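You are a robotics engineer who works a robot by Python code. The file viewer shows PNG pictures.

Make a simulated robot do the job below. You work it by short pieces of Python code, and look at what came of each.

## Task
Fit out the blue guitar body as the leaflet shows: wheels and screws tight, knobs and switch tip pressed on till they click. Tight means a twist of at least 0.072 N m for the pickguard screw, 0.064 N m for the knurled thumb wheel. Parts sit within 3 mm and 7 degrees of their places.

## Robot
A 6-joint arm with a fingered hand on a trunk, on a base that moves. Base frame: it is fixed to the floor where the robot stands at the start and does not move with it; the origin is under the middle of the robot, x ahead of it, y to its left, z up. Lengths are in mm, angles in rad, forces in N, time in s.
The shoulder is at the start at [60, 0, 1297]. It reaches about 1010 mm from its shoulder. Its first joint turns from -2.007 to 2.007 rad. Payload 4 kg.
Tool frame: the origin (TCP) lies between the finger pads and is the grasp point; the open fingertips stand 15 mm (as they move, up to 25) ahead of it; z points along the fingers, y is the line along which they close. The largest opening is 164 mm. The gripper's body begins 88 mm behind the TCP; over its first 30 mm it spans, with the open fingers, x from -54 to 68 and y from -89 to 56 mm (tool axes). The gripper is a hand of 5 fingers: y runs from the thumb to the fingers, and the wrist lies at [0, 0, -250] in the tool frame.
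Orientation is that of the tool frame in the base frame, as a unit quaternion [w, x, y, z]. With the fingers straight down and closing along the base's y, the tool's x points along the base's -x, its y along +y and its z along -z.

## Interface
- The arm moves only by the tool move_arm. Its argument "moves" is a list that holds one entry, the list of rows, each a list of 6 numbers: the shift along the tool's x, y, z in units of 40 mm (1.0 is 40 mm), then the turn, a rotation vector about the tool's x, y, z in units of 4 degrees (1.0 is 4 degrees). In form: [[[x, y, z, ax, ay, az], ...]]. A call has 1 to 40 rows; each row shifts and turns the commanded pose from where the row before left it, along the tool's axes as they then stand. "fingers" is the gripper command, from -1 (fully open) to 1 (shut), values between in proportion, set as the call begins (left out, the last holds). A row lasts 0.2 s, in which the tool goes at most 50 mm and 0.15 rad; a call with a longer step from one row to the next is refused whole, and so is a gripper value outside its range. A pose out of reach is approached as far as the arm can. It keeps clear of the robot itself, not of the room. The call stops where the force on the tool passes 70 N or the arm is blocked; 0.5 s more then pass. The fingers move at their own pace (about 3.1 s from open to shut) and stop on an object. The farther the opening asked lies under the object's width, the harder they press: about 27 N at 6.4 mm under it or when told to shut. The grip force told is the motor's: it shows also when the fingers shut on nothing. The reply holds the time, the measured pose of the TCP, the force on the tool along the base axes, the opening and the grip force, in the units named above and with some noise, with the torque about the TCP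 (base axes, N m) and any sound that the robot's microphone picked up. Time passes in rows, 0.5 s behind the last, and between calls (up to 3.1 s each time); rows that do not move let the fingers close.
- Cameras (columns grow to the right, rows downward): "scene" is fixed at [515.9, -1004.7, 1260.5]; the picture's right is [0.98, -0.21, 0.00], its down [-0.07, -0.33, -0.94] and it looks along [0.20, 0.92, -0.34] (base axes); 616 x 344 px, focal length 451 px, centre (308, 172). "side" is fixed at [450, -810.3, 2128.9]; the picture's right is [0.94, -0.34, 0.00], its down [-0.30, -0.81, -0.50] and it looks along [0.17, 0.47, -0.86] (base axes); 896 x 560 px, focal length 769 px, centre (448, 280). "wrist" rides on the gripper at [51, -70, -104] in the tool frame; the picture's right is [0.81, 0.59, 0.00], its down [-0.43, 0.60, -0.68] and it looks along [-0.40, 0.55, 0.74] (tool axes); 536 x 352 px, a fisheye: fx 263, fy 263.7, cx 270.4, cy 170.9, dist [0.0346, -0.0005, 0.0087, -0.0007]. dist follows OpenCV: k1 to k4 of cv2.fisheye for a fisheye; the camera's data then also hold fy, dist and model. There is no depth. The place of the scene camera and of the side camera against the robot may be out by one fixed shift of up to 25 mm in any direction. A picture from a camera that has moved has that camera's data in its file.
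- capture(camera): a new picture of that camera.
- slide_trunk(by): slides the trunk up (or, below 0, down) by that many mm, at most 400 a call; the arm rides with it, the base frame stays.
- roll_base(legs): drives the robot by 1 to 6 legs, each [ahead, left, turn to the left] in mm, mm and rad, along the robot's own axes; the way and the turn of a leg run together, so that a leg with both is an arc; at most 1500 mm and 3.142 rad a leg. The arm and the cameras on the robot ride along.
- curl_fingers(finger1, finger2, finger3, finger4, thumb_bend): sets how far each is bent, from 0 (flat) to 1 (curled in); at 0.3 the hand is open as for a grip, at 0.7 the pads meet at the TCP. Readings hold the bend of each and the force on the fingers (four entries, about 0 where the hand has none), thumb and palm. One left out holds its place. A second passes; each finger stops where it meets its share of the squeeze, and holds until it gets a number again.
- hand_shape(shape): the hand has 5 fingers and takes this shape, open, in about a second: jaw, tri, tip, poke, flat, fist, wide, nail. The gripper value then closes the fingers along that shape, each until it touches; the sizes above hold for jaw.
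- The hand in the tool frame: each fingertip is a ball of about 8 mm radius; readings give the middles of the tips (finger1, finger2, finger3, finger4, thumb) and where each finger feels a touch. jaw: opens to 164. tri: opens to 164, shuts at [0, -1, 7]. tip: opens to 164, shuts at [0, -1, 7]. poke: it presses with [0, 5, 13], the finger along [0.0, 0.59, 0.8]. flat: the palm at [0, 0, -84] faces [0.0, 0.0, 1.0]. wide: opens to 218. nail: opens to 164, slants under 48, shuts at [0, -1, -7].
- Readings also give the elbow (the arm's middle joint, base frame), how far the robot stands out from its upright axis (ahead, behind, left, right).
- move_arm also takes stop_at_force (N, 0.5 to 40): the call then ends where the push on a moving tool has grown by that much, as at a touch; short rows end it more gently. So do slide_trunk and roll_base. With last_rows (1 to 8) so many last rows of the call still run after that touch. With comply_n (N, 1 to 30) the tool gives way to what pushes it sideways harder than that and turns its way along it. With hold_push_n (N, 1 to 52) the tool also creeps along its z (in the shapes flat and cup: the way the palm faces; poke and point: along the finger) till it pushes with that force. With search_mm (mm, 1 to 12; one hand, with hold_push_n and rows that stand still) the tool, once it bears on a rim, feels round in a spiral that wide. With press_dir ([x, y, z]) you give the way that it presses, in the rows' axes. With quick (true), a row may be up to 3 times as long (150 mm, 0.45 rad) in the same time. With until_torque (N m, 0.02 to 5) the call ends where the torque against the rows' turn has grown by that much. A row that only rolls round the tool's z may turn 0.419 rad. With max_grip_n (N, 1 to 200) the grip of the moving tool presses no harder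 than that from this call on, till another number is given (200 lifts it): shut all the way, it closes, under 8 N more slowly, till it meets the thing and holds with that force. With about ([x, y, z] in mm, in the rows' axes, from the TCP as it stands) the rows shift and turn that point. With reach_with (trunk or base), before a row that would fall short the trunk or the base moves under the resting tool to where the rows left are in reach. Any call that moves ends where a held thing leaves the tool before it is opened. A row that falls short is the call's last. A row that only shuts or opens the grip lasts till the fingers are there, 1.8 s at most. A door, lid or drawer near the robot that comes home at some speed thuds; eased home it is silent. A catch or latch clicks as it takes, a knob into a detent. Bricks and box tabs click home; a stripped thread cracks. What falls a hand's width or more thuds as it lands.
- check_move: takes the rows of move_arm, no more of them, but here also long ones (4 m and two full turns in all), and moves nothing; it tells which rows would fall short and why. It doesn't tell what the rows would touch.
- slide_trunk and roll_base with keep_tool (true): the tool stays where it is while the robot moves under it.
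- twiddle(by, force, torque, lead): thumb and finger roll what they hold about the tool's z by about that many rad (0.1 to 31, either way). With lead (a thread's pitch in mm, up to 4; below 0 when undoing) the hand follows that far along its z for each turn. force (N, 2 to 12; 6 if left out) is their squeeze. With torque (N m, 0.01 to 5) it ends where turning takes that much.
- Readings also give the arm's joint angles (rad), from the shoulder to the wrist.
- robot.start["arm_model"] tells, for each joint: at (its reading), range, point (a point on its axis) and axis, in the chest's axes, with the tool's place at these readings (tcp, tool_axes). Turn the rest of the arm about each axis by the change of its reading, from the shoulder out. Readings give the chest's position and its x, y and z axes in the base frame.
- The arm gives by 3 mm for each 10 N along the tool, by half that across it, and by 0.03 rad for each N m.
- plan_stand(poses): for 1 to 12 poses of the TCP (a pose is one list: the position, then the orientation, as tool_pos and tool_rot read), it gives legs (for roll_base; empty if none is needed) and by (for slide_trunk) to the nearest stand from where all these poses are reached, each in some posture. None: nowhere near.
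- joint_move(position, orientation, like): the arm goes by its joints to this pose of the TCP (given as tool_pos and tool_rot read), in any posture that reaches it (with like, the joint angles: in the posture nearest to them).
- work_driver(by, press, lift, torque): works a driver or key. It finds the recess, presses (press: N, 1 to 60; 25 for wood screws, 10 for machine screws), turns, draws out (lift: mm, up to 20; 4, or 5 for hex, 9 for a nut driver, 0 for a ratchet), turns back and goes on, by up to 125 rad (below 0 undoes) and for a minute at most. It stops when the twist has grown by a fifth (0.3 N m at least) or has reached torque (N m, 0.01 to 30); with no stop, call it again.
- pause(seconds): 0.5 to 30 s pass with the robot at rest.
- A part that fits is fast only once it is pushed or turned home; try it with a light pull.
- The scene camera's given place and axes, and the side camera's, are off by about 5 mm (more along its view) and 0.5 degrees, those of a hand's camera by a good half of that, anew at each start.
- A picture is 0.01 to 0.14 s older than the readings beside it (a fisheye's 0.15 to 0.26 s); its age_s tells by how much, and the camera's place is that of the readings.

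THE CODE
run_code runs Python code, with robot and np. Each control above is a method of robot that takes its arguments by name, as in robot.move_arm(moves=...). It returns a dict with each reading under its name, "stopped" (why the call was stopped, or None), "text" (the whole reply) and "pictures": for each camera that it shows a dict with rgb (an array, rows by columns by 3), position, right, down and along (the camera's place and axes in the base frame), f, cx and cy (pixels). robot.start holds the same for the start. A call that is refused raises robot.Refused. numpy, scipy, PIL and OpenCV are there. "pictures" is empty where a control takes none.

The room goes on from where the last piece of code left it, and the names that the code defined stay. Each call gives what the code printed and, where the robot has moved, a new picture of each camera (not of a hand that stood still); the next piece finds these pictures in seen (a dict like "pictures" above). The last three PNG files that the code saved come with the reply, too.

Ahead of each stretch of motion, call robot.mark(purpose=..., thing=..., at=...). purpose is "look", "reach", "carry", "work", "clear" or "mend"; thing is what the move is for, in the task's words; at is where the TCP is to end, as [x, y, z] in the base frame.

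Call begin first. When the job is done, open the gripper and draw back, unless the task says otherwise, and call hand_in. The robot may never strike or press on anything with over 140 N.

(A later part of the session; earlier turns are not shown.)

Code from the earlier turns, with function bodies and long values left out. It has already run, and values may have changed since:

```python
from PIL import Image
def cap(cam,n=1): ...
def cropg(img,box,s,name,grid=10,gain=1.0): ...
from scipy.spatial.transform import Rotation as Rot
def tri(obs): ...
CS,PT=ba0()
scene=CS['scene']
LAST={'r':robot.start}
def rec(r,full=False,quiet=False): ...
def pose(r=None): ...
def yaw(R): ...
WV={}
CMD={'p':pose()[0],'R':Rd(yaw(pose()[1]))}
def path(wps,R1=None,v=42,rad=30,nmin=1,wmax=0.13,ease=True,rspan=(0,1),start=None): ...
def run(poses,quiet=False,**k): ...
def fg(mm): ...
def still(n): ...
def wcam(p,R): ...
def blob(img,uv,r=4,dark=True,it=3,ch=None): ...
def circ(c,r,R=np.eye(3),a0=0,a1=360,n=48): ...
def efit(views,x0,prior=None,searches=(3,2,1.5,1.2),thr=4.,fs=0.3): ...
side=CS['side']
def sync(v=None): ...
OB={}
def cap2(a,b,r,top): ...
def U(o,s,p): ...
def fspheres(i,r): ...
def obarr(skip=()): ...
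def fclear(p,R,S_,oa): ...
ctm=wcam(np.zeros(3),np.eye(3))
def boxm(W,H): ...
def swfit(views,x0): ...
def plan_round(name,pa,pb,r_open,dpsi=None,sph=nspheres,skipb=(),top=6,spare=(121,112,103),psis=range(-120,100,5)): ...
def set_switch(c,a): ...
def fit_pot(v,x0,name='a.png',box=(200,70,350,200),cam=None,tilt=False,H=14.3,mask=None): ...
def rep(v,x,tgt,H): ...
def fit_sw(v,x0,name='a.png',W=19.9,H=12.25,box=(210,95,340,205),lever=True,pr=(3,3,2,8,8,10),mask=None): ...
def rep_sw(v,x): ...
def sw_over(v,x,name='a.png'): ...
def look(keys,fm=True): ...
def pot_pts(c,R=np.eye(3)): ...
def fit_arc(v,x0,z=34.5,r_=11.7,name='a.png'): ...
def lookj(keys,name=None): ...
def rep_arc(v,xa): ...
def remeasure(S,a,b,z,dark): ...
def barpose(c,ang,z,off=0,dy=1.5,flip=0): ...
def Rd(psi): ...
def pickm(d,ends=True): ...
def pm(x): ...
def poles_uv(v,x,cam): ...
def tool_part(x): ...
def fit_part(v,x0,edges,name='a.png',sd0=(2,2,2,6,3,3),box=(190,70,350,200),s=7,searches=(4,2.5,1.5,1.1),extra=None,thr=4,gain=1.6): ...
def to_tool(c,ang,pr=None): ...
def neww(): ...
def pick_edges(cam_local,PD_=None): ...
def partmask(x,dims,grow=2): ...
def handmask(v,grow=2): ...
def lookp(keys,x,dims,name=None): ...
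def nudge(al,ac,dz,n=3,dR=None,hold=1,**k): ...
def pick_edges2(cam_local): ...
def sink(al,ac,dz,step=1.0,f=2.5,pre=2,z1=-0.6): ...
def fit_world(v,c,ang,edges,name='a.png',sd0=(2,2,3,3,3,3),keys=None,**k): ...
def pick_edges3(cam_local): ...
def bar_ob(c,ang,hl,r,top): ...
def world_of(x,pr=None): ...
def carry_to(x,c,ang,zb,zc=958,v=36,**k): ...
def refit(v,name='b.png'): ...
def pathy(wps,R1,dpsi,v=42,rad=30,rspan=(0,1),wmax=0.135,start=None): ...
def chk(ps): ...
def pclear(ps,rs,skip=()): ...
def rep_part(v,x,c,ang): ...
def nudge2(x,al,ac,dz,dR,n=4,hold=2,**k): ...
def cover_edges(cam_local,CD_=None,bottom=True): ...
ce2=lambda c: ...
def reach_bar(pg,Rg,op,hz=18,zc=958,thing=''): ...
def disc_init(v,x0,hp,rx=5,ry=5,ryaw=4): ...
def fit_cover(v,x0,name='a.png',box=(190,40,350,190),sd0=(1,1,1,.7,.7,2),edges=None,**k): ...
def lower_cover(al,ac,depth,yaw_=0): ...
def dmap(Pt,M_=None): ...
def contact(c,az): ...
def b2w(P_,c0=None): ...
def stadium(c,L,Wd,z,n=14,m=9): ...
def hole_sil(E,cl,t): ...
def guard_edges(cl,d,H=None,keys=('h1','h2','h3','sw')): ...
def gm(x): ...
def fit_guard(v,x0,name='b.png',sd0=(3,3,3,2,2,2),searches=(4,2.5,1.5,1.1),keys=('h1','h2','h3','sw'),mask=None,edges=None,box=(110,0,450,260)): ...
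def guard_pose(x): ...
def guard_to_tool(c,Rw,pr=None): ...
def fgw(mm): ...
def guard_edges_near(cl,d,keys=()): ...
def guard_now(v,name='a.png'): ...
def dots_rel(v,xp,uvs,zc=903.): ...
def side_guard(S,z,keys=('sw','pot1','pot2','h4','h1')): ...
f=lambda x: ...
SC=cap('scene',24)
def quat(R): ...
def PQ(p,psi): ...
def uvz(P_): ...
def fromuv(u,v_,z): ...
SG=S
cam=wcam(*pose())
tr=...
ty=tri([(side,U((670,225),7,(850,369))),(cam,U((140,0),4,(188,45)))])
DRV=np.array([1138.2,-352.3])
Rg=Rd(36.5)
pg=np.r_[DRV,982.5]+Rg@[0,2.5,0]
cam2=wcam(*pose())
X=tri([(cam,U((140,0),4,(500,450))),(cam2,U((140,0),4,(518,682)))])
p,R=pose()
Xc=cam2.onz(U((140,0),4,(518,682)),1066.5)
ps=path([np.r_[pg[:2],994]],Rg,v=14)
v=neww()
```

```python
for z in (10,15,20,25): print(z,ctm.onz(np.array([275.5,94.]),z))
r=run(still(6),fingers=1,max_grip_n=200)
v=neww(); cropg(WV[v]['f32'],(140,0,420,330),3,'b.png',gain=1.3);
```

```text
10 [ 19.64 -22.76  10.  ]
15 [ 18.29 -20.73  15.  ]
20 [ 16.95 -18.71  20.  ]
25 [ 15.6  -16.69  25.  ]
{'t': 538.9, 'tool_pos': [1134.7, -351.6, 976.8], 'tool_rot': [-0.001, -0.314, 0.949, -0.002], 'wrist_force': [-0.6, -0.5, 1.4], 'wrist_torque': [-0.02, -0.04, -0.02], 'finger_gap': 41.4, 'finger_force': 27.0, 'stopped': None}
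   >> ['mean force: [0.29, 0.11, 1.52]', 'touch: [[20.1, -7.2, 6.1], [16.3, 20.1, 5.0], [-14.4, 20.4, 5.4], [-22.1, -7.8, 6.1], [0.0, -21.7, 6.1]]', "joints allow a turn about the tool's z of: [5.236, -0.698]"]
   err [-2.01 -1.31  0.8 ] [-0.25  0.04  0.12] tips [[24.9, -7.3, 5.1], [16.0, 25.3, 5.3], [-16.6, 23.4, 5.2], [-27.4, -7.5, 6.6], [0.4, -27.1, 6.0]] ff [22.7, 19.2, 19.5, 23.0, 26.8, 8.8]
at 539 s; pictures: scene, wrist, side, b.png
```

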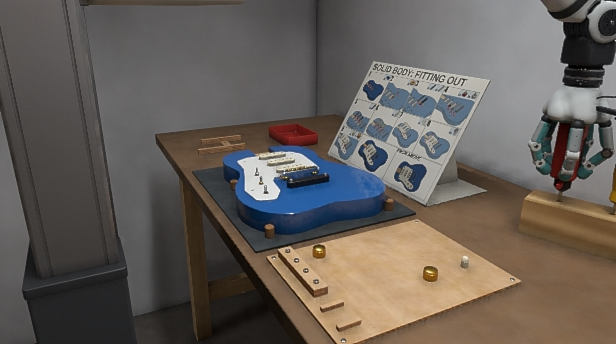

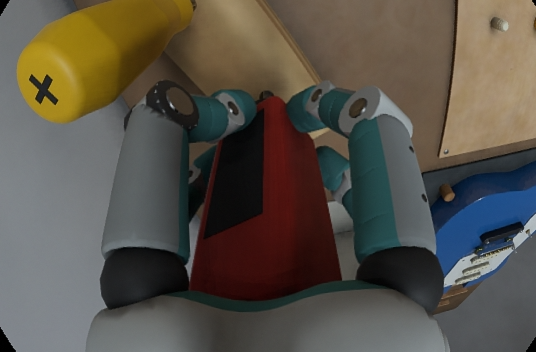

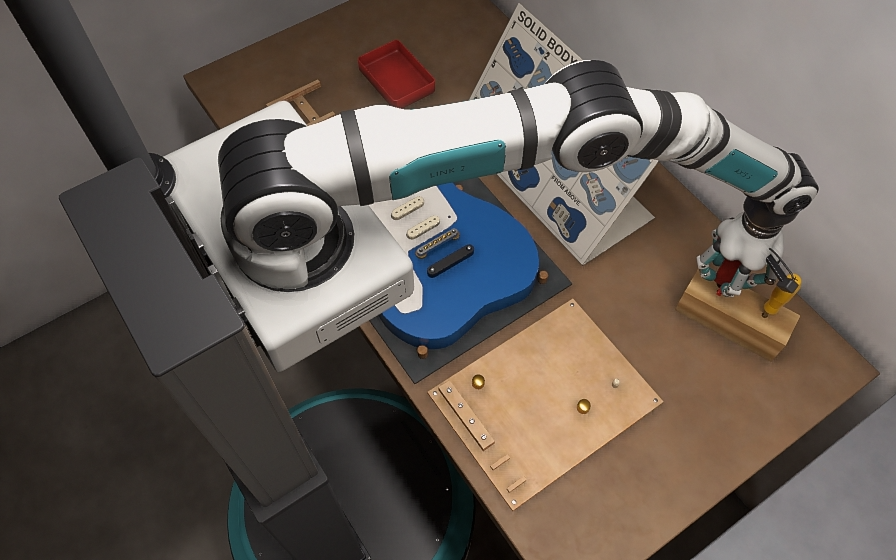

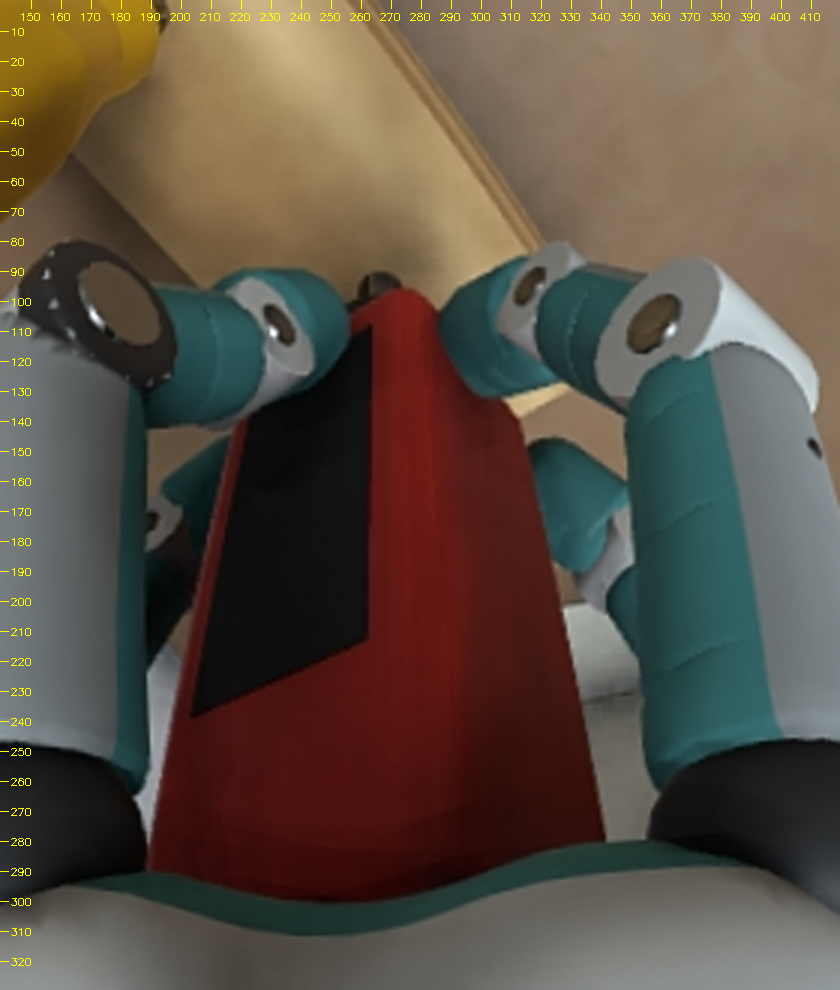

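```python
DRV_PICK=dict(p=pose()[0].copy(),R=pose()[1].copy(),cmd=CMD['p'].copy(),v=v)
robot.mark(purpose="carry",thing="electric screwdriver",at=[*PT['s1'][:2],1010])
p0=CMD['p'].copy(); ps=path([p0+[-0.5,0,85]],CMD['R'],v=14); r=run(ps+[ps[-1]])
v=neww(); cropg(WV[v]['f32'],(240,40,300,110),14,'a.png',gain=1.3,grid=5)
SC=cap('scene',16); S=cap('side',12); cropg(SC['f32'],(535,125,600,210),12,'b.png',gain=1.1,grid=5); cropg(S['f32'],(700,235,770,305),12,'c.png',gain=1.1,grid=5);
```

```text
{'t': 541.0, 'tool_pos': [1135.7, -351.3, 1061.1], 'tool_rot': [-0.001, -0.314, 0.949, -0.001], 'wrist_force': [0.3, 0.1, -3.1], 'wrist_torque': [0.03, 0.01, -0.04], 'finger_gap': 41.3, 'finger_force': 27.0, 'stopped': None}
   >> ['touch: [[19.7, -7.7, 6.0], [16.3, 20.1, 5.3], [-14.1, 18.8, 5.1], [-22.2, -7.8, 6.3], [-0.2, -22.9, 6.3]]', "joints allow a turn about the tool's z of: [5.236, -0.698]"]
   err [-0.51 -1.01  0.1 ] [-0.14  0.07  0.12] tips [[24.9, -7.3, 5.1], [16.9, 23.8, 5.1], [-14.6, 23.9, 5.1], [-27.4, -7.5, 6.6], [0.4, -27.1, 6.0]] ff [22.9, 20.8, 20.8, 23.4, 29.6, 7.0]
at 541 s; pictures: scene, wrist, side, a.png, b.png, c.png
```

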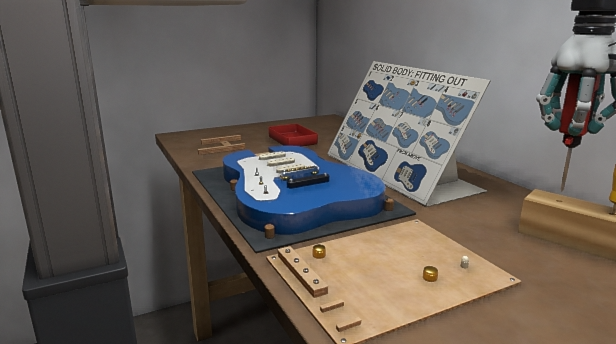

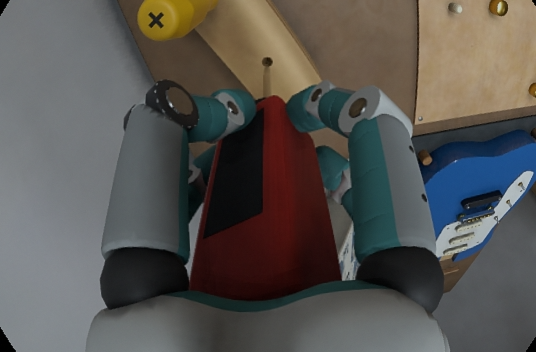

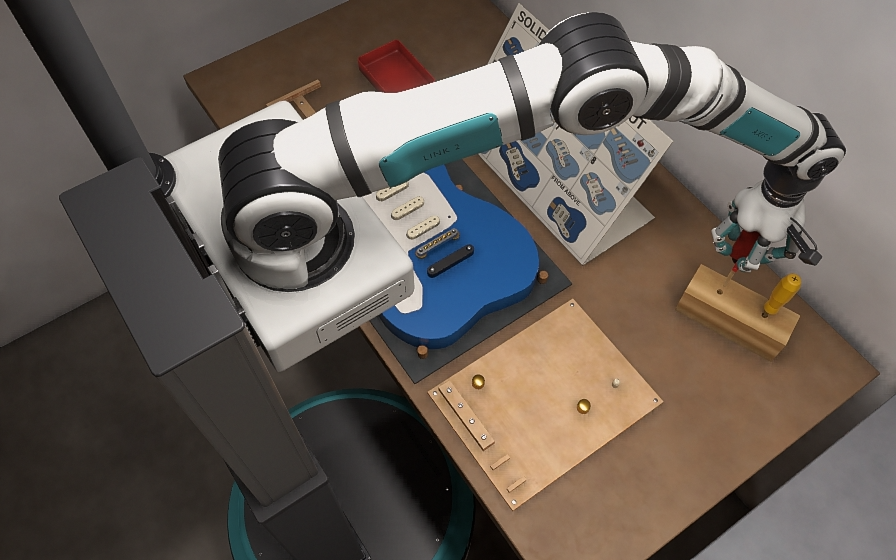

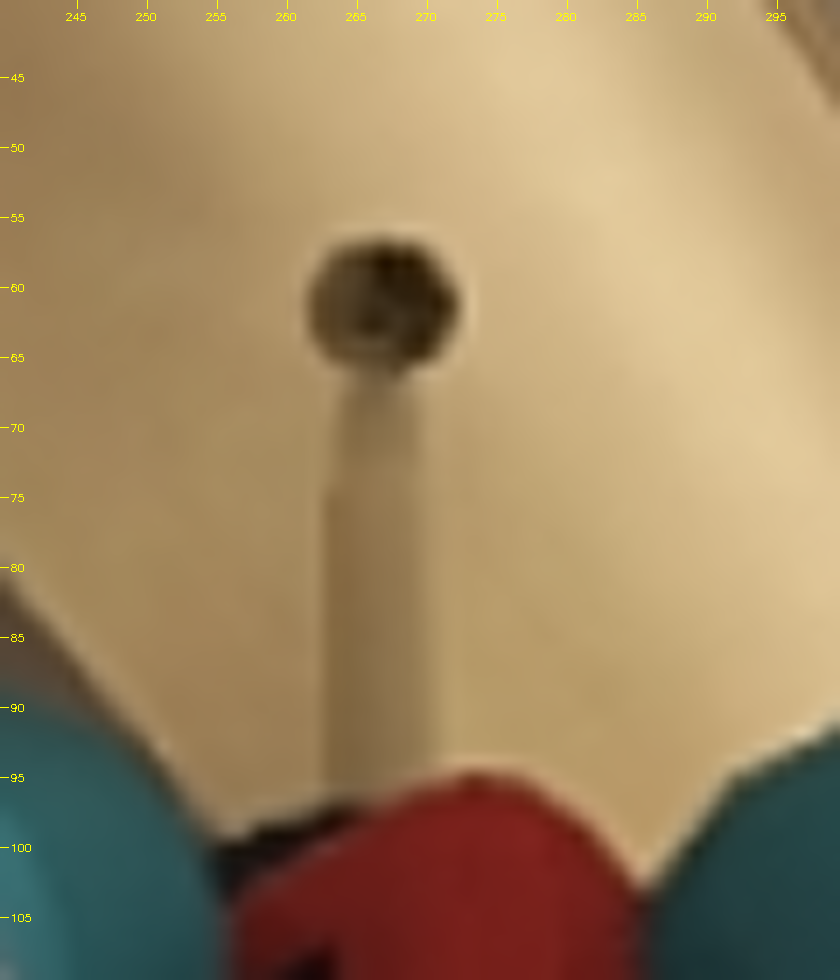

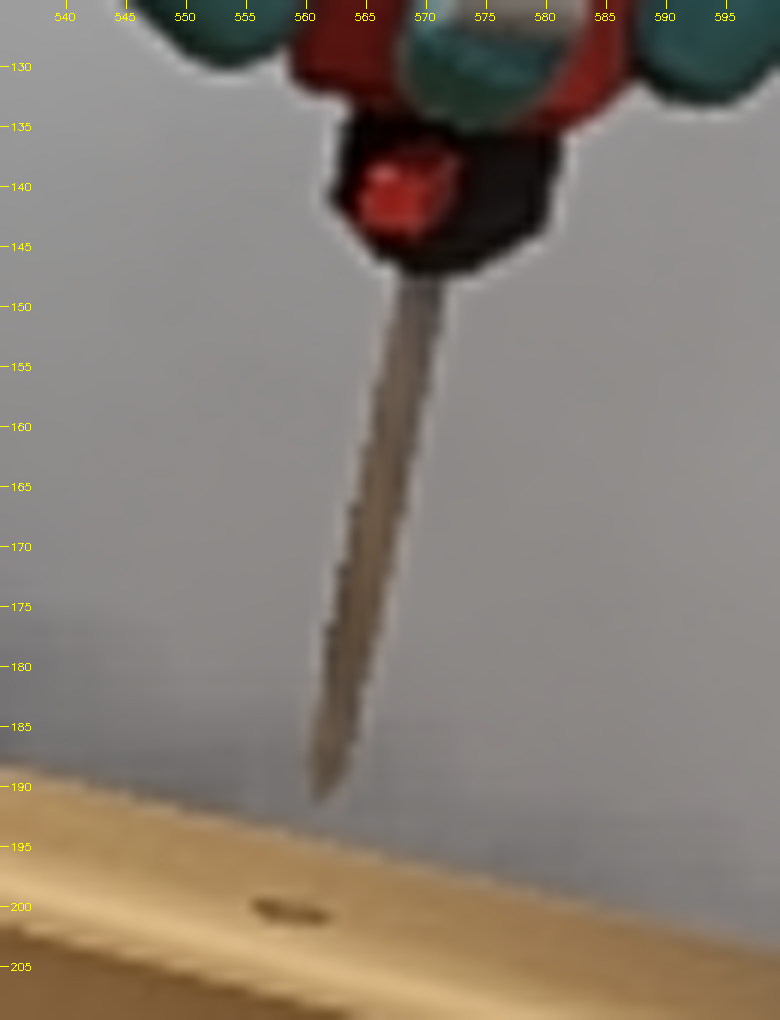

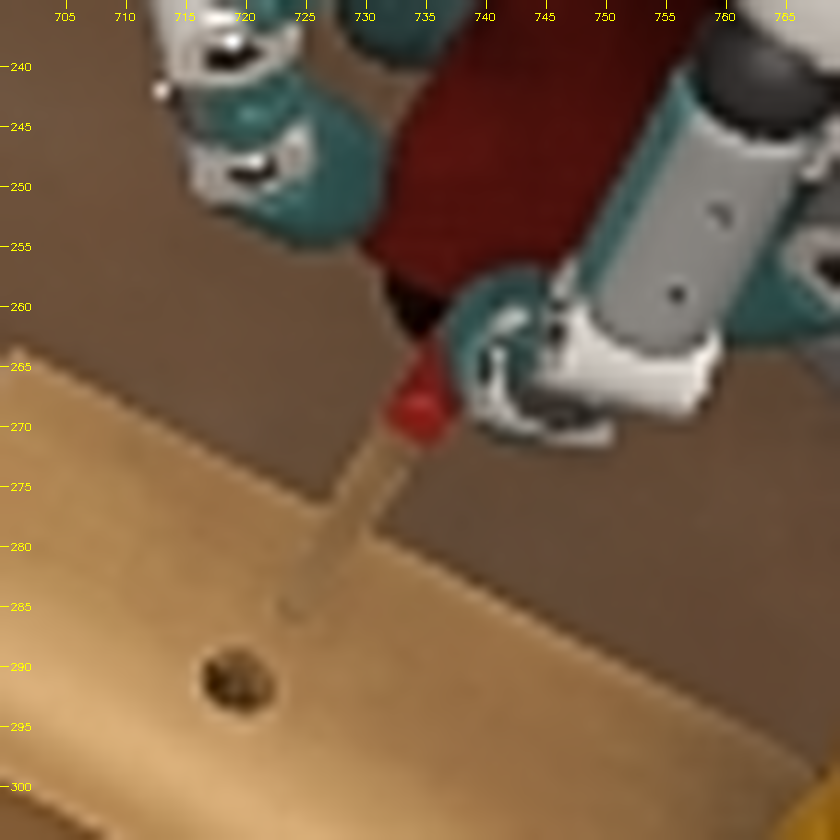

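```python
cam=wcam(*pose()); p,R=pose()
H_=tri([(scene,U((535,125),12,(290,912))),(side,U((700,235),12,(238,682)))]); T_=tri([(scene,U((535,125),12,(318,803))),(side,U((700,235),12,(285,612)))])
print('hole',H_,'tip',T_,'tip in tool',R.T@(T_-p))
Hw=cam.onz(U((240,40),14,(383,305)),H_[2]); print('hole by wrist',Hw)
print('tip on scene ray above hole',[ (z,scene.onz(U((535,125),12,(318,803)),z).round(1)) for z in (926,928,930)])
for z in (126,129,132): print(z,ctm.onz(np.array([266.9,65.]),z))
print(ctm.proj(np.array([[0,0,z] for z in (60,90,130)],float)))
```

```text
hole [1139.01 -351.47  909.15] tip [1141.43 -350.11  926.74] tip in tool [ -5.65  -2.29 134.35]
hole by wrist [1138.58 -349.51  909.15]
tip on scene ray above hole [(926, array([1142.6, -348.5,  926. ])), (928, array([1138.6, -352.7,  928. ])), (930, array([1134.7, -356.8,  930. ]))]
126 [ -0.47  -4.83 126.  ]
129 [ -1.14  -3.99 129.  ]
132 [ -1.8   -3.15 132.  ]
[[270.51 101.18]
 [270.47  84.18]
 [270.43  67.17]]
at 541 s; pictures: none, as the robot has not moved
```

```python
TIP=np.array([-1.8,-3.0,133.]); HOLE_W=Hw.copy(); DRV_OUT=dict(p=p.copy(),R=R.copy(),uv=U((240,40),14,(383,305)))
r=rec(robot.roll_base(legs=[[-130,46,0]])); print(r['robot x, y, heading']); sync()
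ax=np.array([-0.6,-2.0,127.]); ax/=np.linalg.norm(ax)
RD=Rd(36.5)@Rot.align_vectors([[0,0,1]],[ax])[0].as_matrix(); print(RD@ax)
def tip_pose(X,R=None): R=RD if R is None else R; return np.array(X,float)-R@TIP
pt=tip_pose(np.r_[PT['s1'][:2],861.4+9])
ps=path([np.r_[pt[:2]+[60,0],1050],pt+[0,0,30],pt+[0,0,8]],RD,v=40,rad=30)+[(pt+[0,0,z],RD) for z in (3,0,0,0)]; chk(ps)
robot.mark(purpose="reach",thing="pickguard screw (1)",at=pt.tolist())
r=run(ps)
def views3(X,name='a.png',n=12):
    global v,S,SC
    v=neww(); S=cap('side',n); SC=cap('scene',n); out=[]; org=[]
    for q,cm,w,s_ in ((WV[v],wcam(*pose()),20,14),(SC,scene,17,16),(S,side,17,16)):
        uv=cm.proj(np.array(X,float)); x0_,y0_=int(uv[0])-w*7//10,int(uv[1])-w; org.append(((x0_,y0_),s_))
        im=cropg(q['f32'],(x0_,y0_,x0_+2*(w*7//10),y0_+2*w),s_,None,grid=5,gain=1.25); out.append(np.pad(im,((0,560-im.shape[0]),(0,4),(0,0))))
    Image.fromarray(np.hstack(out)).save(name); offs=np.cumsum([0]+[o.shape[1] for o in out])
    global PX
    PX=lambda j,x_,y_:np.array(org[j][0])+np.array([x_-offs[j],y_])/org[j][1]
    print('panels',org,offs)
views3(np.r_[PT['s1'][:2],866])
```

```text
{'t': 542.9, 'tool_pos': [995.4, -343.2, 1061.1], 'tool_rot': [-0.001, -0.312, 0.95, -0.001], 'wrist_force': [-0.2, -0.2, -3.6], 'wrist_torque': [0.0, -0.01, -0.01], 'finger_gap': 41.7, 'finger_force': 26.9, 'stopped': None}
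   >> ['touch: [[19.4, -6.5, 5.3], [16.2, 18.8, 3.8], [-15.0, 19.3, 5.5], [-22.5, -8.5, 6.1], [0.6, -23.0, 5.3]]']
[245.6, -277.9, 0.247]
[ 0.  0. -1.]
every row is in reach
fingertips at the last pose, as now bent (base frame): [[607.0, -364.0, 997.0], [596.0, -334.0, 999.0], [621.0, -316.0, 998.0], [649.0, -334.0, 997.0], [639.0, -365.0, 997.0]]
{'t': 546.2, 'tool_pos': [622.8, -345.3, 1004.7], 'tool_rot': [-0.006, -0.313, 0.95, 0.006], 'wrist_force': [0.4, 0.3, -3.7], 'wrist_torque': [0.0, 0.01, -0.03], 'finger_gap': 41.7, 'finger_force': 26.5, 'stopped': None}
   >> ['mean force: [-0.13, -0.46, -3.53]', 'touch: [[19.8, -7.2, 6.1], [17.4, 19.1, 5.3], [-15.8, 18.8, 6.4], [-22.0, -7.4, 6.2], [0.9, -22.3, 5.9]]', "joints allow a turn about the tool's z of: [5.76, -0.698]"]
   err [-0.74 -2.37  1.26] [-0.13  0.11 -0.03] tips [[24.7, -7.5, 5.2], [16.9, 23.1, 4.9], [-16.0, 23.0, 6.5], [-27.4, -7.5, 6.6], [-0.1, -28.4, 6.4]] ff [24.1, 22.5, 21.2, 24.3, 32.5, 4.9]
panels [((251, 45), 14), ((276, 231), 16), ((438, 371), 16)] [   0  396  752 1108]
at 546 s; pictures: scene, wrist, side, a.png
```

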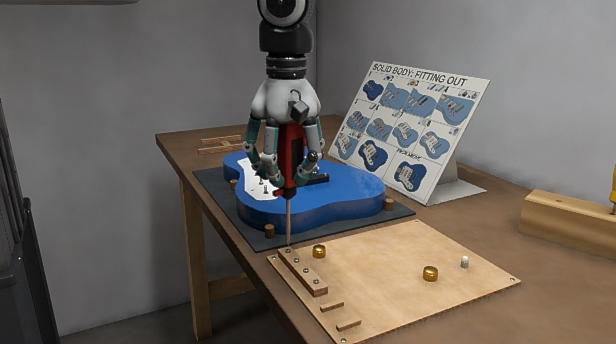

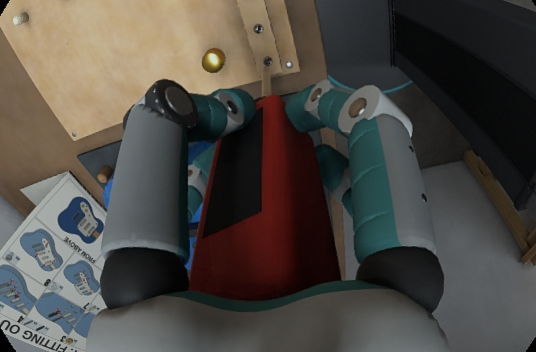

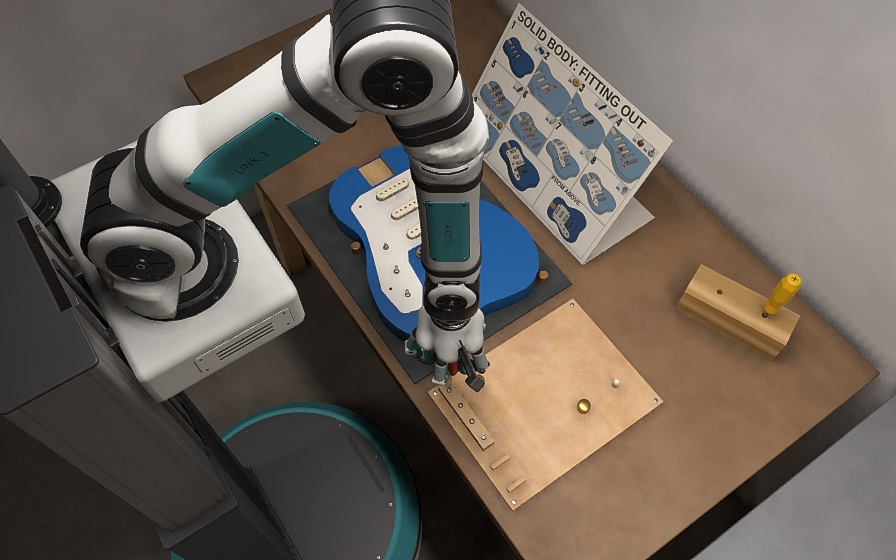

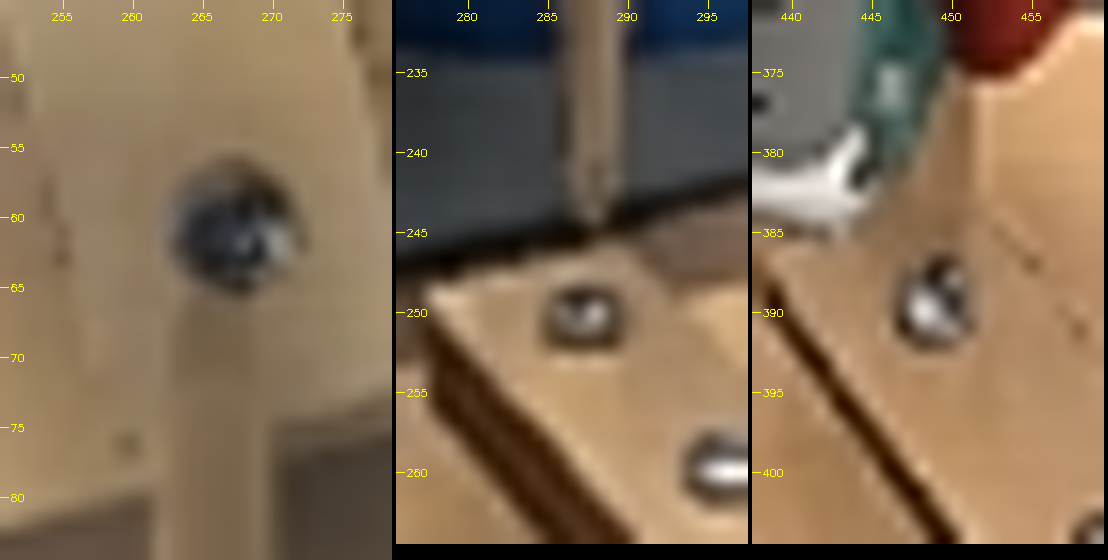

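```python
p,R=pose(); cam=wcam(p,R)
hw=cam.onz(PX(0,235,226),860.2); print('head by wrist',hw,'by scene',scene.onz(PX(1,583,318),860.2),'side',side.onz(PX(2,933,306),860.2))
print('tip model',p+R@TIP,'tip px wrist',ctm.proj(TIP),PX(0,217,290))
uvT=PX(1,596,234); d_=scene.ray(uvT); 
for y_ in (-346,-344,-342,-340): k_=(y_-scene.c[1])/d_[1]; X=scene.c+k_*d_; print(y_,X,R.T@(X-p),cam.proj(X))
```

```text
head by wrist [ 623.2  -345.27  860.2 ] by scene [ 625.01 -341.96  860.2 ] side [ 624.89 -343.09  860.2 ]
tip model [ 624.02 -345.63  871.66] tip px wrist [267.01  64.76] [266.5   65.71]
-346 [ 625.84 -346.    872.34] [ -3.04  -4.37 132.29] [265.07  64.65]
-344 [ 626.18 -344.    871.21] [ -4.51  -2.98 133.43] [264.72  66.21]
-342 [ 626.52 -342.    870.08] [ -5.98  -1.6  134.57] [264.38  67.75]
-340 [ 626.87 -340.    868.96] [ -7.46  -0.21 135.7 ] [264.04  69.26]
at 546 s; pictures: none, as the robot has not moved
```

```python
TIP=np.array([-2.2,-3.2,133.6])
def wnudge(dx,dy,dz,n=3,hold=2,**k):
    ps=path([CMD['p']+[dx,dy,dz]],CMD['R'],v=50,nmin=n,ease=False); return run(ps+[ps[-1]]*hold,**k)
r=wnudge(-1.2,-0.5,-3.5)
views3(np.r_[PT['s1'][:2],864])
def head_off(v,z=860.2,guess=None,rr=5.5):
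    p,R=WV[v]['pose']; cam=wcam(p,R); T_=p+R@TIP; X0=np.r_[T_[:2],z] if guess is None else np.r_[guess[:2],z]
    img=WV[v]['f32']; az=np.degrees(np.arctan2(*(cam.c-X0)[1::-1]))
    g=img[...,0]-img[...,2]; g=np.dstack([g,g,g])*2.5
    fn=lambda x:(cam,)+circ([x[0],x[1],z],x[2],a0=az-130,a1=az+130,n=36)
    x,sd,D,rms=efit([(g,np.zeros(g.shape[:2],bool),fn)],np.r_[X0[:2],4.2],prior=lambda x:(x[2]-4.2)/.3,searches=(3,2,1.2),thr=4)
    print('head',x,sd,'rms %.2f'%rms,'tip-head',T_-np.r_[x[:2],861.4],'lag',p-CMD['p']); return T_-np.r_[x[:2],861.4],x
o,xh=head_off(v,guess=hw)
```

```text
{'t': 547.3, 'tool_pos': [622.8, -343.6, 1002.4], 'tool_rot': [-0.006, -0.313, 0.95, 0.006], 'wrist_force': [0.4, -0.7, -2.8], 'wrist_torque': [-0.02, 0.01, 0.02], 'finger_gap': 42.0, 'finger_force': 26.7, 'stopped': None}
   >> ['mean force: [0.05, 0.03, -2.97]', 'touch: [[19.5, -6.9, 6.0], [16.5, 19.1, 4.9], [-16.4, 17.8, 5.5], [-21.8, -8.2, 6.2], [-0.1, -23.5, 7.1]]', "joints allow a turn about the tool's z of: [6.109, -0.698]"]
   err [ 0.46 -0.17  2.46] [-0.13  0.11 -0.03] tips [[24.7, -7.5, 5.2], [17.2, 24.1, 5.1], [-16.0, 23.0, 6.5], [-27.4, -7.5, 6.6], [-0.1, -27.1, 5.6]] ff [24.1, 22.4, 21.1, 24.4, 33.0, 5.0]
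panels [((251, 43), 14), ((276, 232), 16), ((438, 372), 16)] [   0  396  752 1108]
head [ 624.82 -341.82    4.15] [0.08 0.12 0.07] rms 0.24 tip-head [-0.37 -2.03  7.35] lag [ 0.46 -0.17  2.46]
at 547 s; pictures: scene, wrist, side, a.png
```

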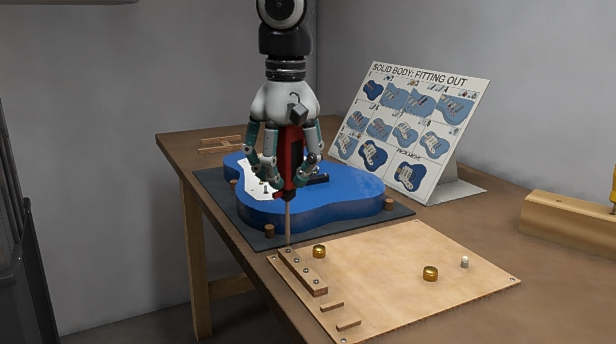

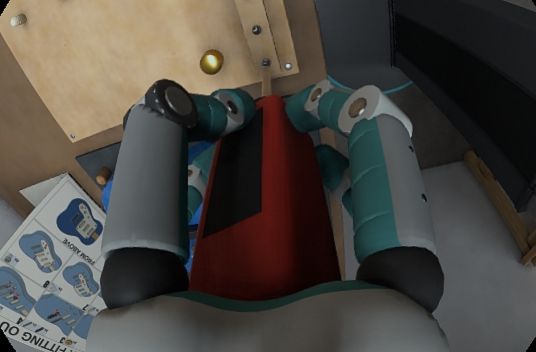

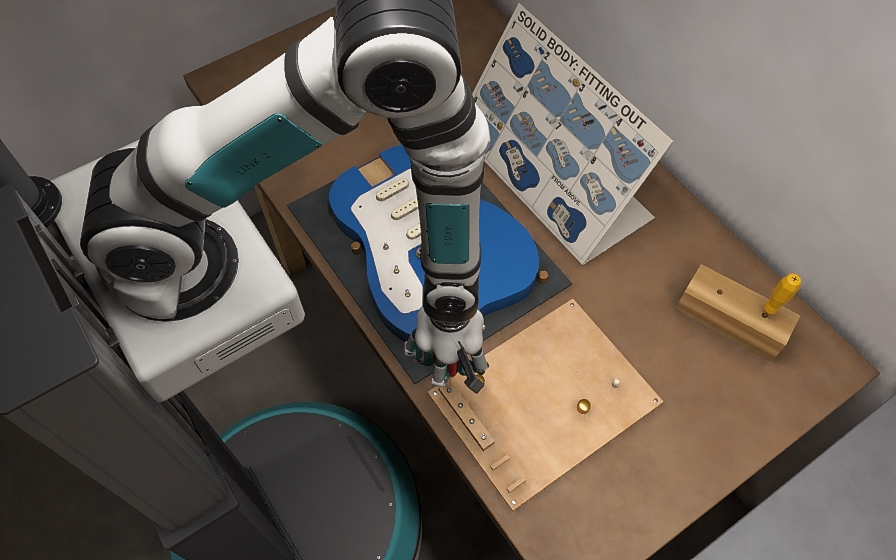

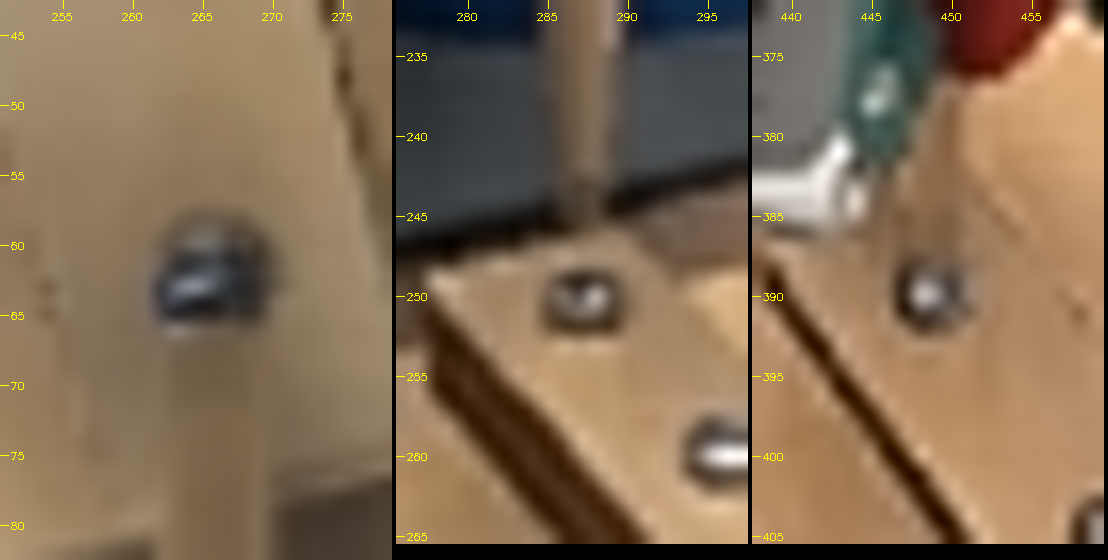

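```python
robot.mark(purpose="work",thing="pickguard screw (1)",at=(pose()[0]+[0,0,12]).tolist())
r=robot.work_driver(by=1.0,press=5,lift=20); rec(r); print(r['text'][:1200]); sync()
views3(np.r_[PT['s1'][:2],870])
```

```text
{'t': 640.1, 'tool_pos': [629.6, -346.3, 1030.9], 'tool_rot': [-0.014, -0.195, 0.98, 0.016], 'wrist_force': [0.6, -0.3, -2.6], 'wrist_torque': [0.02, 0.03, 0.02], 'finger_gap': 41.2, 'finger_force': 27.0, 'stopped': 'nothing hangs on the bit'}
   >> ['mean force: [-0.01, 0.02, -3.09]', 'touch: [[20.1, -5.4, 5.3], [13.1, 18.9, 5.2], [-10.0, 20.9, 3.8], [-21.2, -6.1, 6.5], [-0.1, -22.5, 6.8]]', 'turned: 0.0', 'stopped: nothing hangs on the bit']
t: 640.1
tool_pos: [629.6, -346.3, 1030.9]
tool_rot: [-0.014, -0.195, 0.98, 0.016]
wrist_force: [0.6, -0.3, -2.6]
mean force: [-0.01, 0.02, -3.09]
wrist_torque: [0.02, 0.03, 0.02]
finger_gap: 41.2
finger_force: 27.0
shape: jaw
bend: [0.62, 0.62, 0.62, 0.61, 0.6]
finger forces: [22.7, 19.1, 20.2, 23.6, 27.3, 6.0]
fingertips: [[25.5, -6.4, 6.5], [13.4, 23.3, 4.7], [-9.5, 24.3, 4.9], [-26.0, -6.2, 6.5], [-0.1, -27.1, 5.6]]
touch: [[20.1, -5.4, 5.3], [13.1, 18.9, 5.2], [-10.0, 20.9, 3.8], [-21.2, -6.1, 6.5], [-0.1, -22.5, 6.8]]
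joint angles: [0.513, 0.709, 0.0, 2.327, 0.124, 0.143, -2.353]
elbow: [558.7, -331.3, 1677.3]
trunk travel left (down, up): [-965.0, 25.0]
robot x, y, heading: [245.6, -277.9, 0.247]
stands out: [423.0, 319.0, 318.0, 308.0]
chest position: [250.6, -277.7, 1436.7]
chest axes: [[0.9693, 0.246, -0.0013], [-0.246, 0.9693, 0.0], [0.0012, 0.0003, 1.0]]
turned: 0.0
stopped: nothing hangs on the bit
panels [((255, 36), 14), ((276, 229), 16), ((438, 370), 16)] [   0  396  752 1108]
at 640 s; pictures: scene, wrist, side, a.png
```

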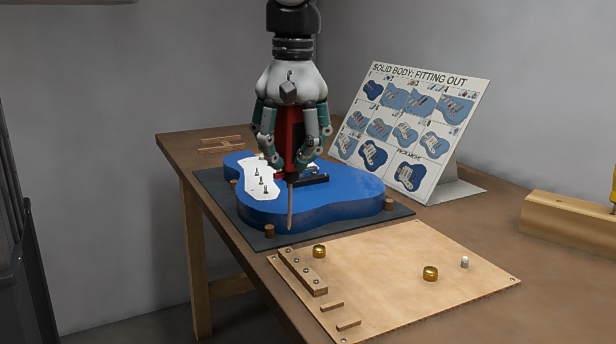

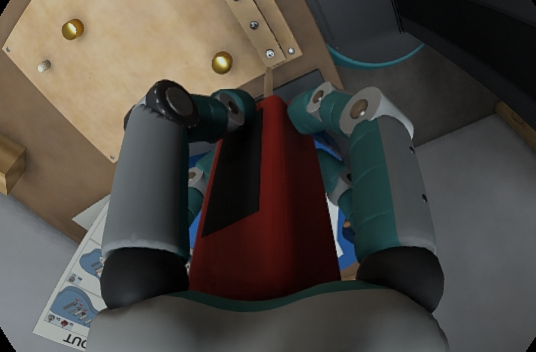

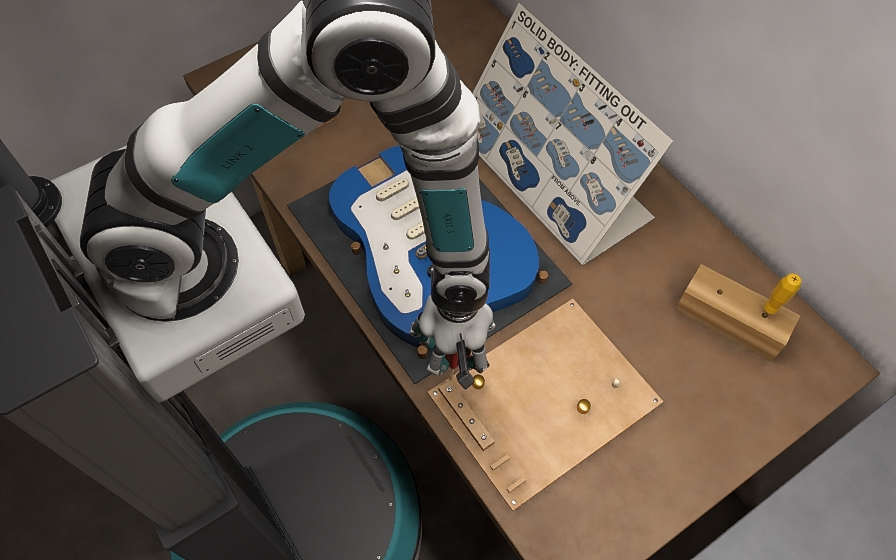

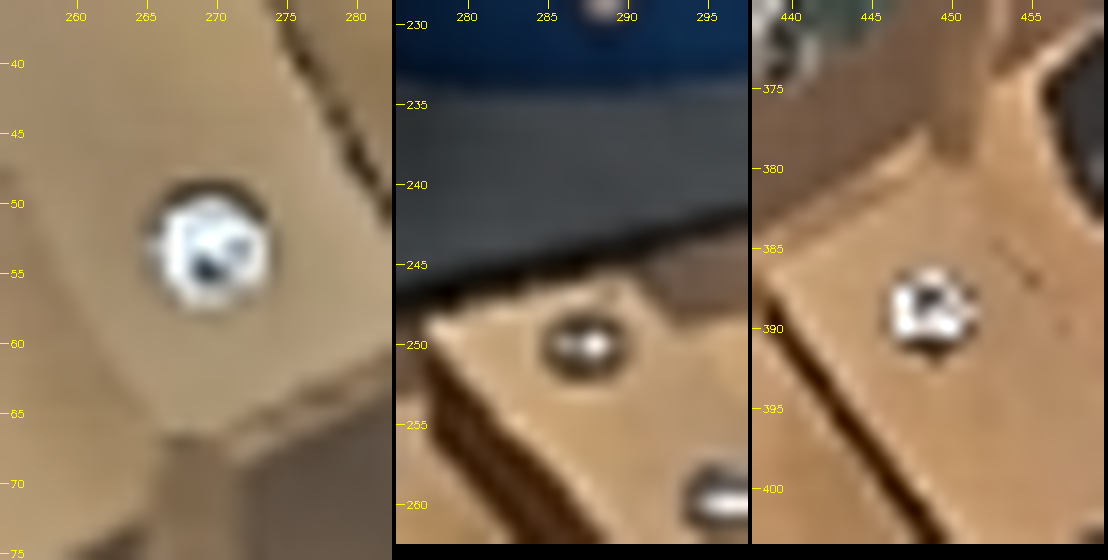

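```python
views3(np.r_[PT['s1'][:2],895],n=24)
cropg(WV[v]['f32'],(245,15,300,105),11,'b.png',gain=1.3,grid=5)
cropg(SC['f32'],(265,170,325,290),9,'c.png',gain=1.3,grid=5)
print(Rot.from_matrix(pose()[1]@Rd(yaw(pose()[1])).T).as_rotvec()*57.3,yaw(pose()[1]))
```

```text
panels [((256, 44), 14), ((276, 215), 16), ((438, 365), 16)] [   0  396  752 1108]
[1.49 1.93 0.02] 22.484972278209547
at 640 s; pictures: a.png, b.png, c.png
```

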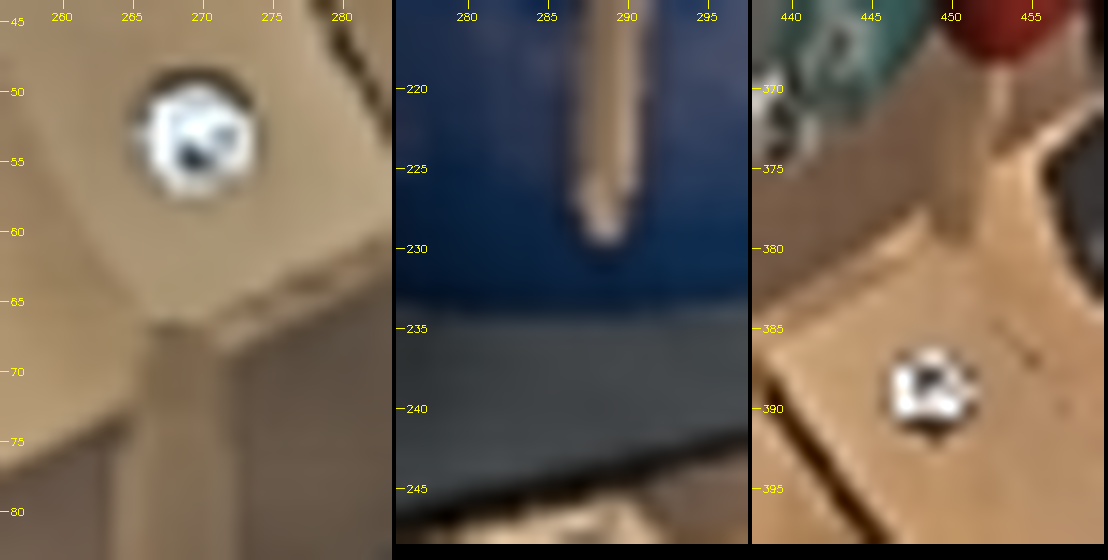

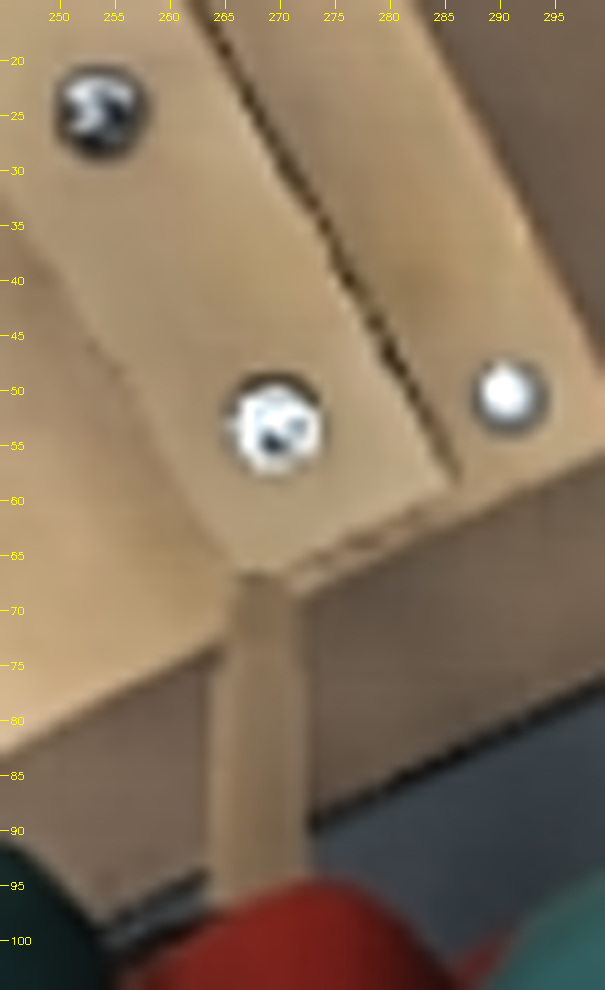

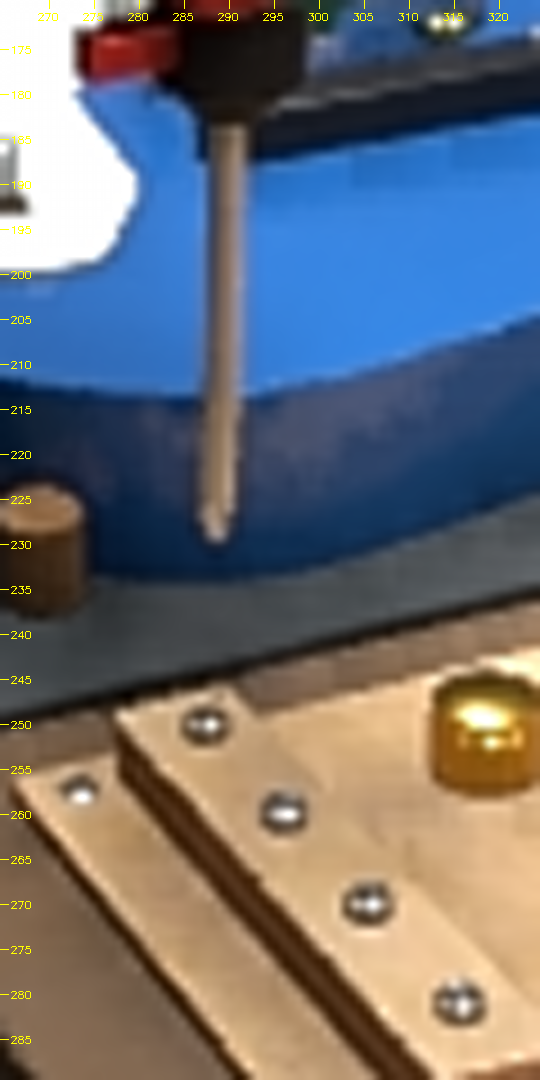

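```python
print(TIP, RD)
print(pose())
```

```text
[ -2.2  -3.2 133.6] [[-0.8  -0.59 -0.01]
 [-0.59  0.8   0.01]
 [ 0.    0.02 -1.  ]]
(array([ 629.6, -346.3, 1030.9]), array([[-0.92, -0.38, -0.03],
       [-0.38,  0.92,  0.03],
       [ 0.02,  0.04, -1.  ]]))
at 640 s; pictures: none, as the robot has not moved
```

```python
p,R=pose(); print(p+R@TIP)
views3(p+R@TIP+[0,0,-15])
Image.fromarray(np.clip(WV[v]['f32'],0,255).astype(np.uint8)).resize((1072,704),Image.BICUBIC).save('b.png')
print(LAST['r']['text'])
```

```text
[ 628.35 -344.95  897.26]
panels [((252, 39), 14), ((278, 222), 16), ((440, 368), 16)] [   0  396  752 1108]
t: 640.1
tool_pos: [629.6, -346.3, 1030.9]
tool_rot: [-0.014, -0.195, 0.98, 0.016]
wrist_force: [0.6, -0.3, -2.6]
mean force: [-0.01, 0.02, -3.09]
wrist_torque: [0.02, 0.03, 0.02]
finger_gap: 41.2
finger_force: 27.0
shape: jaw
bend: [0.62, 0.62, 0.62, 0.61, 0.6]
finger forces: [22.7, 19.1, 20.2, 23.6, 27.3, 6.0]
fingertips: [[25.5, -6.4, 6.5], [13.4, 23.3, 4.7], [-9.5, 24.3, 4.9], [-26.0, -6.2, 6.5], [-0.1, -27.1, 5.6]]
touch: [[20.1, -5.4, 5.3], [13.1, 18.9, 5.2], [-10.0, 20.9, 3.8], [-21.2, -6.1, 6.5], [-0.1, -22.5, 6.8]]
joint angles: [0.513, 0.709, 0.0, 2.327, 0.124, 0.143, -2.353]
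elbow: [558.7, -331.3, 1677.3]
trunk travel left (down, up): [-965.0, 25.0]
robot x, y, heading: [245.6, -277.9, 0.247]
stands out: [423.0, 319.0, 318.0, 308.0]
chest position: [250.6, -277.7, 1436.7]
chest axes: [[0.9693, 0.246, -0.0013], [-0.246, 0.9693, 0.0], [0.0012, 0.0003, 1.0]]
turned: 0.0
stopped: nothing hangs on the bit
at 640 s; pictures: a.png, b.png
```

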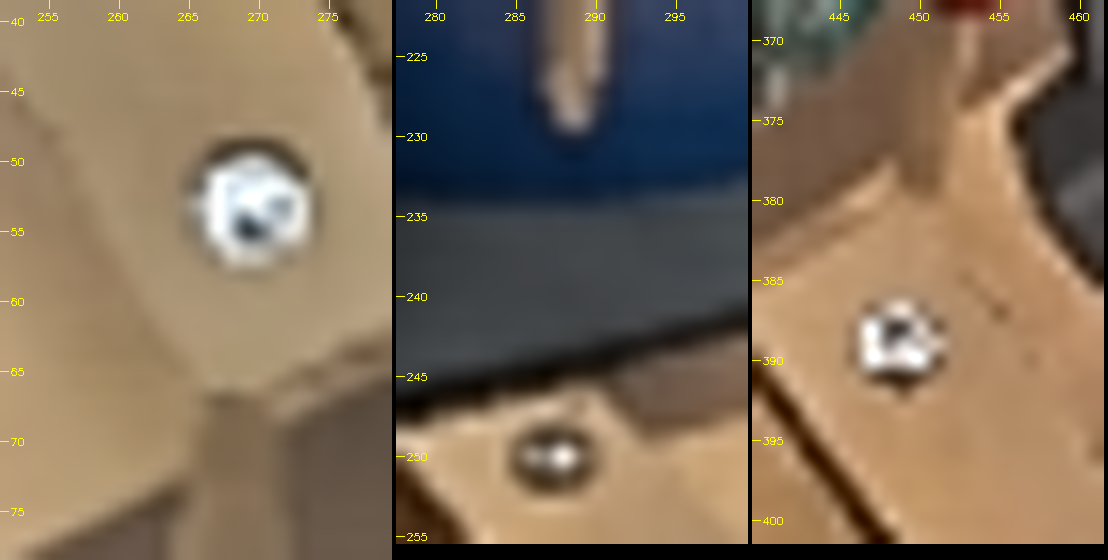

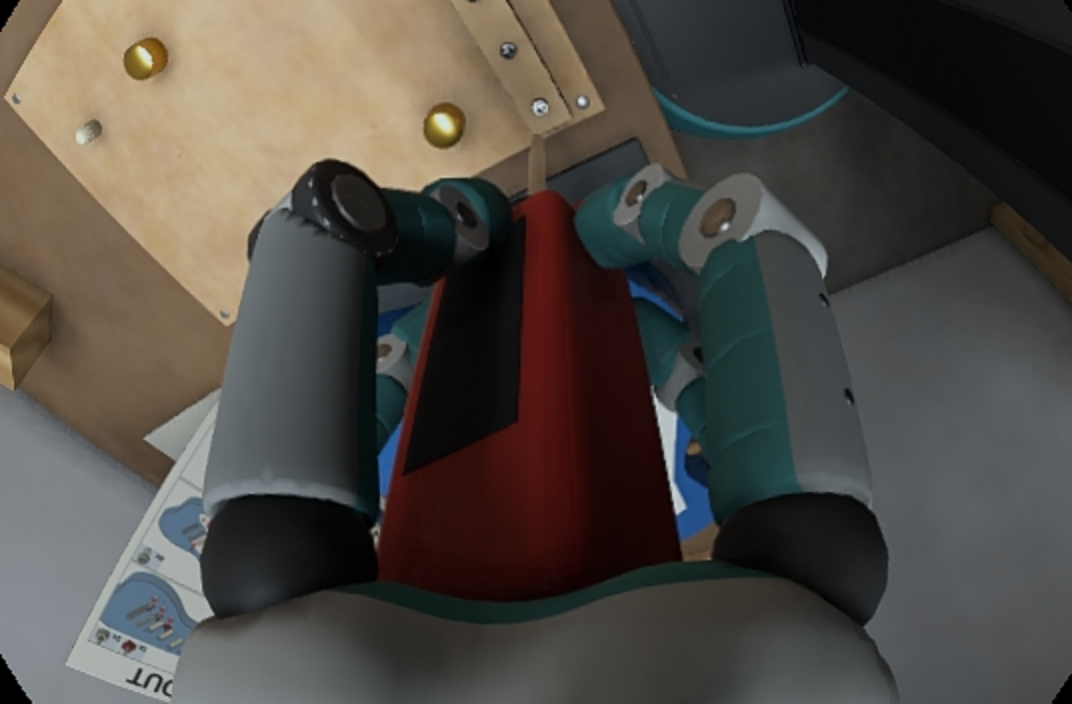

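```python
cropg(SC['f32'],(240,90,340,290),5,'a.png',grid=10,gain=1.2)
cropg(S['f32'],(400,290,510,440),7,'b.png',grid=10,gain=1.2)
cw=wcam(*pose())
Xt=tri([(cw,np.array([268.4,66.6])),(scene,np.array([288.5,230.0])),(side,np.array([450.0,379.6]))])
Xh=tri([(cw,np.array([269.5,53.3])),(scene,np.array([287.3,250.2])),(side,np.array([448.7,388.9]))])
print(Xt,Xh)
for c,a,b in ((cw,[268.4,66.6],[269.5,53.3]),(scene,[288.5,230.0],[287.3,250.2]),(side,[450.0,379.6],[448.7,388.9])):
    print(c.proj(Xt)-a,c.proj(Xh)-b, c.c)
print(R.T@(Xt-p))
```

```text
[ 626.93 -342.76  899.79] [ 624.34 -343.2   862.37]
[0.25 0.69] [0.23 0.56] [ 612.7  -433.94 1137.43]
[ 0.11 -0.  ] [ 0.11 -0.05] [  512.32 -1006.72  1244.87]
[0.45 1.2 ] [0.34 0.91] [ 447.78 -813.63 2115.78]
[ -1.68  -0.54 131.18]
at 640 s; pictures: a.png, b.png
```

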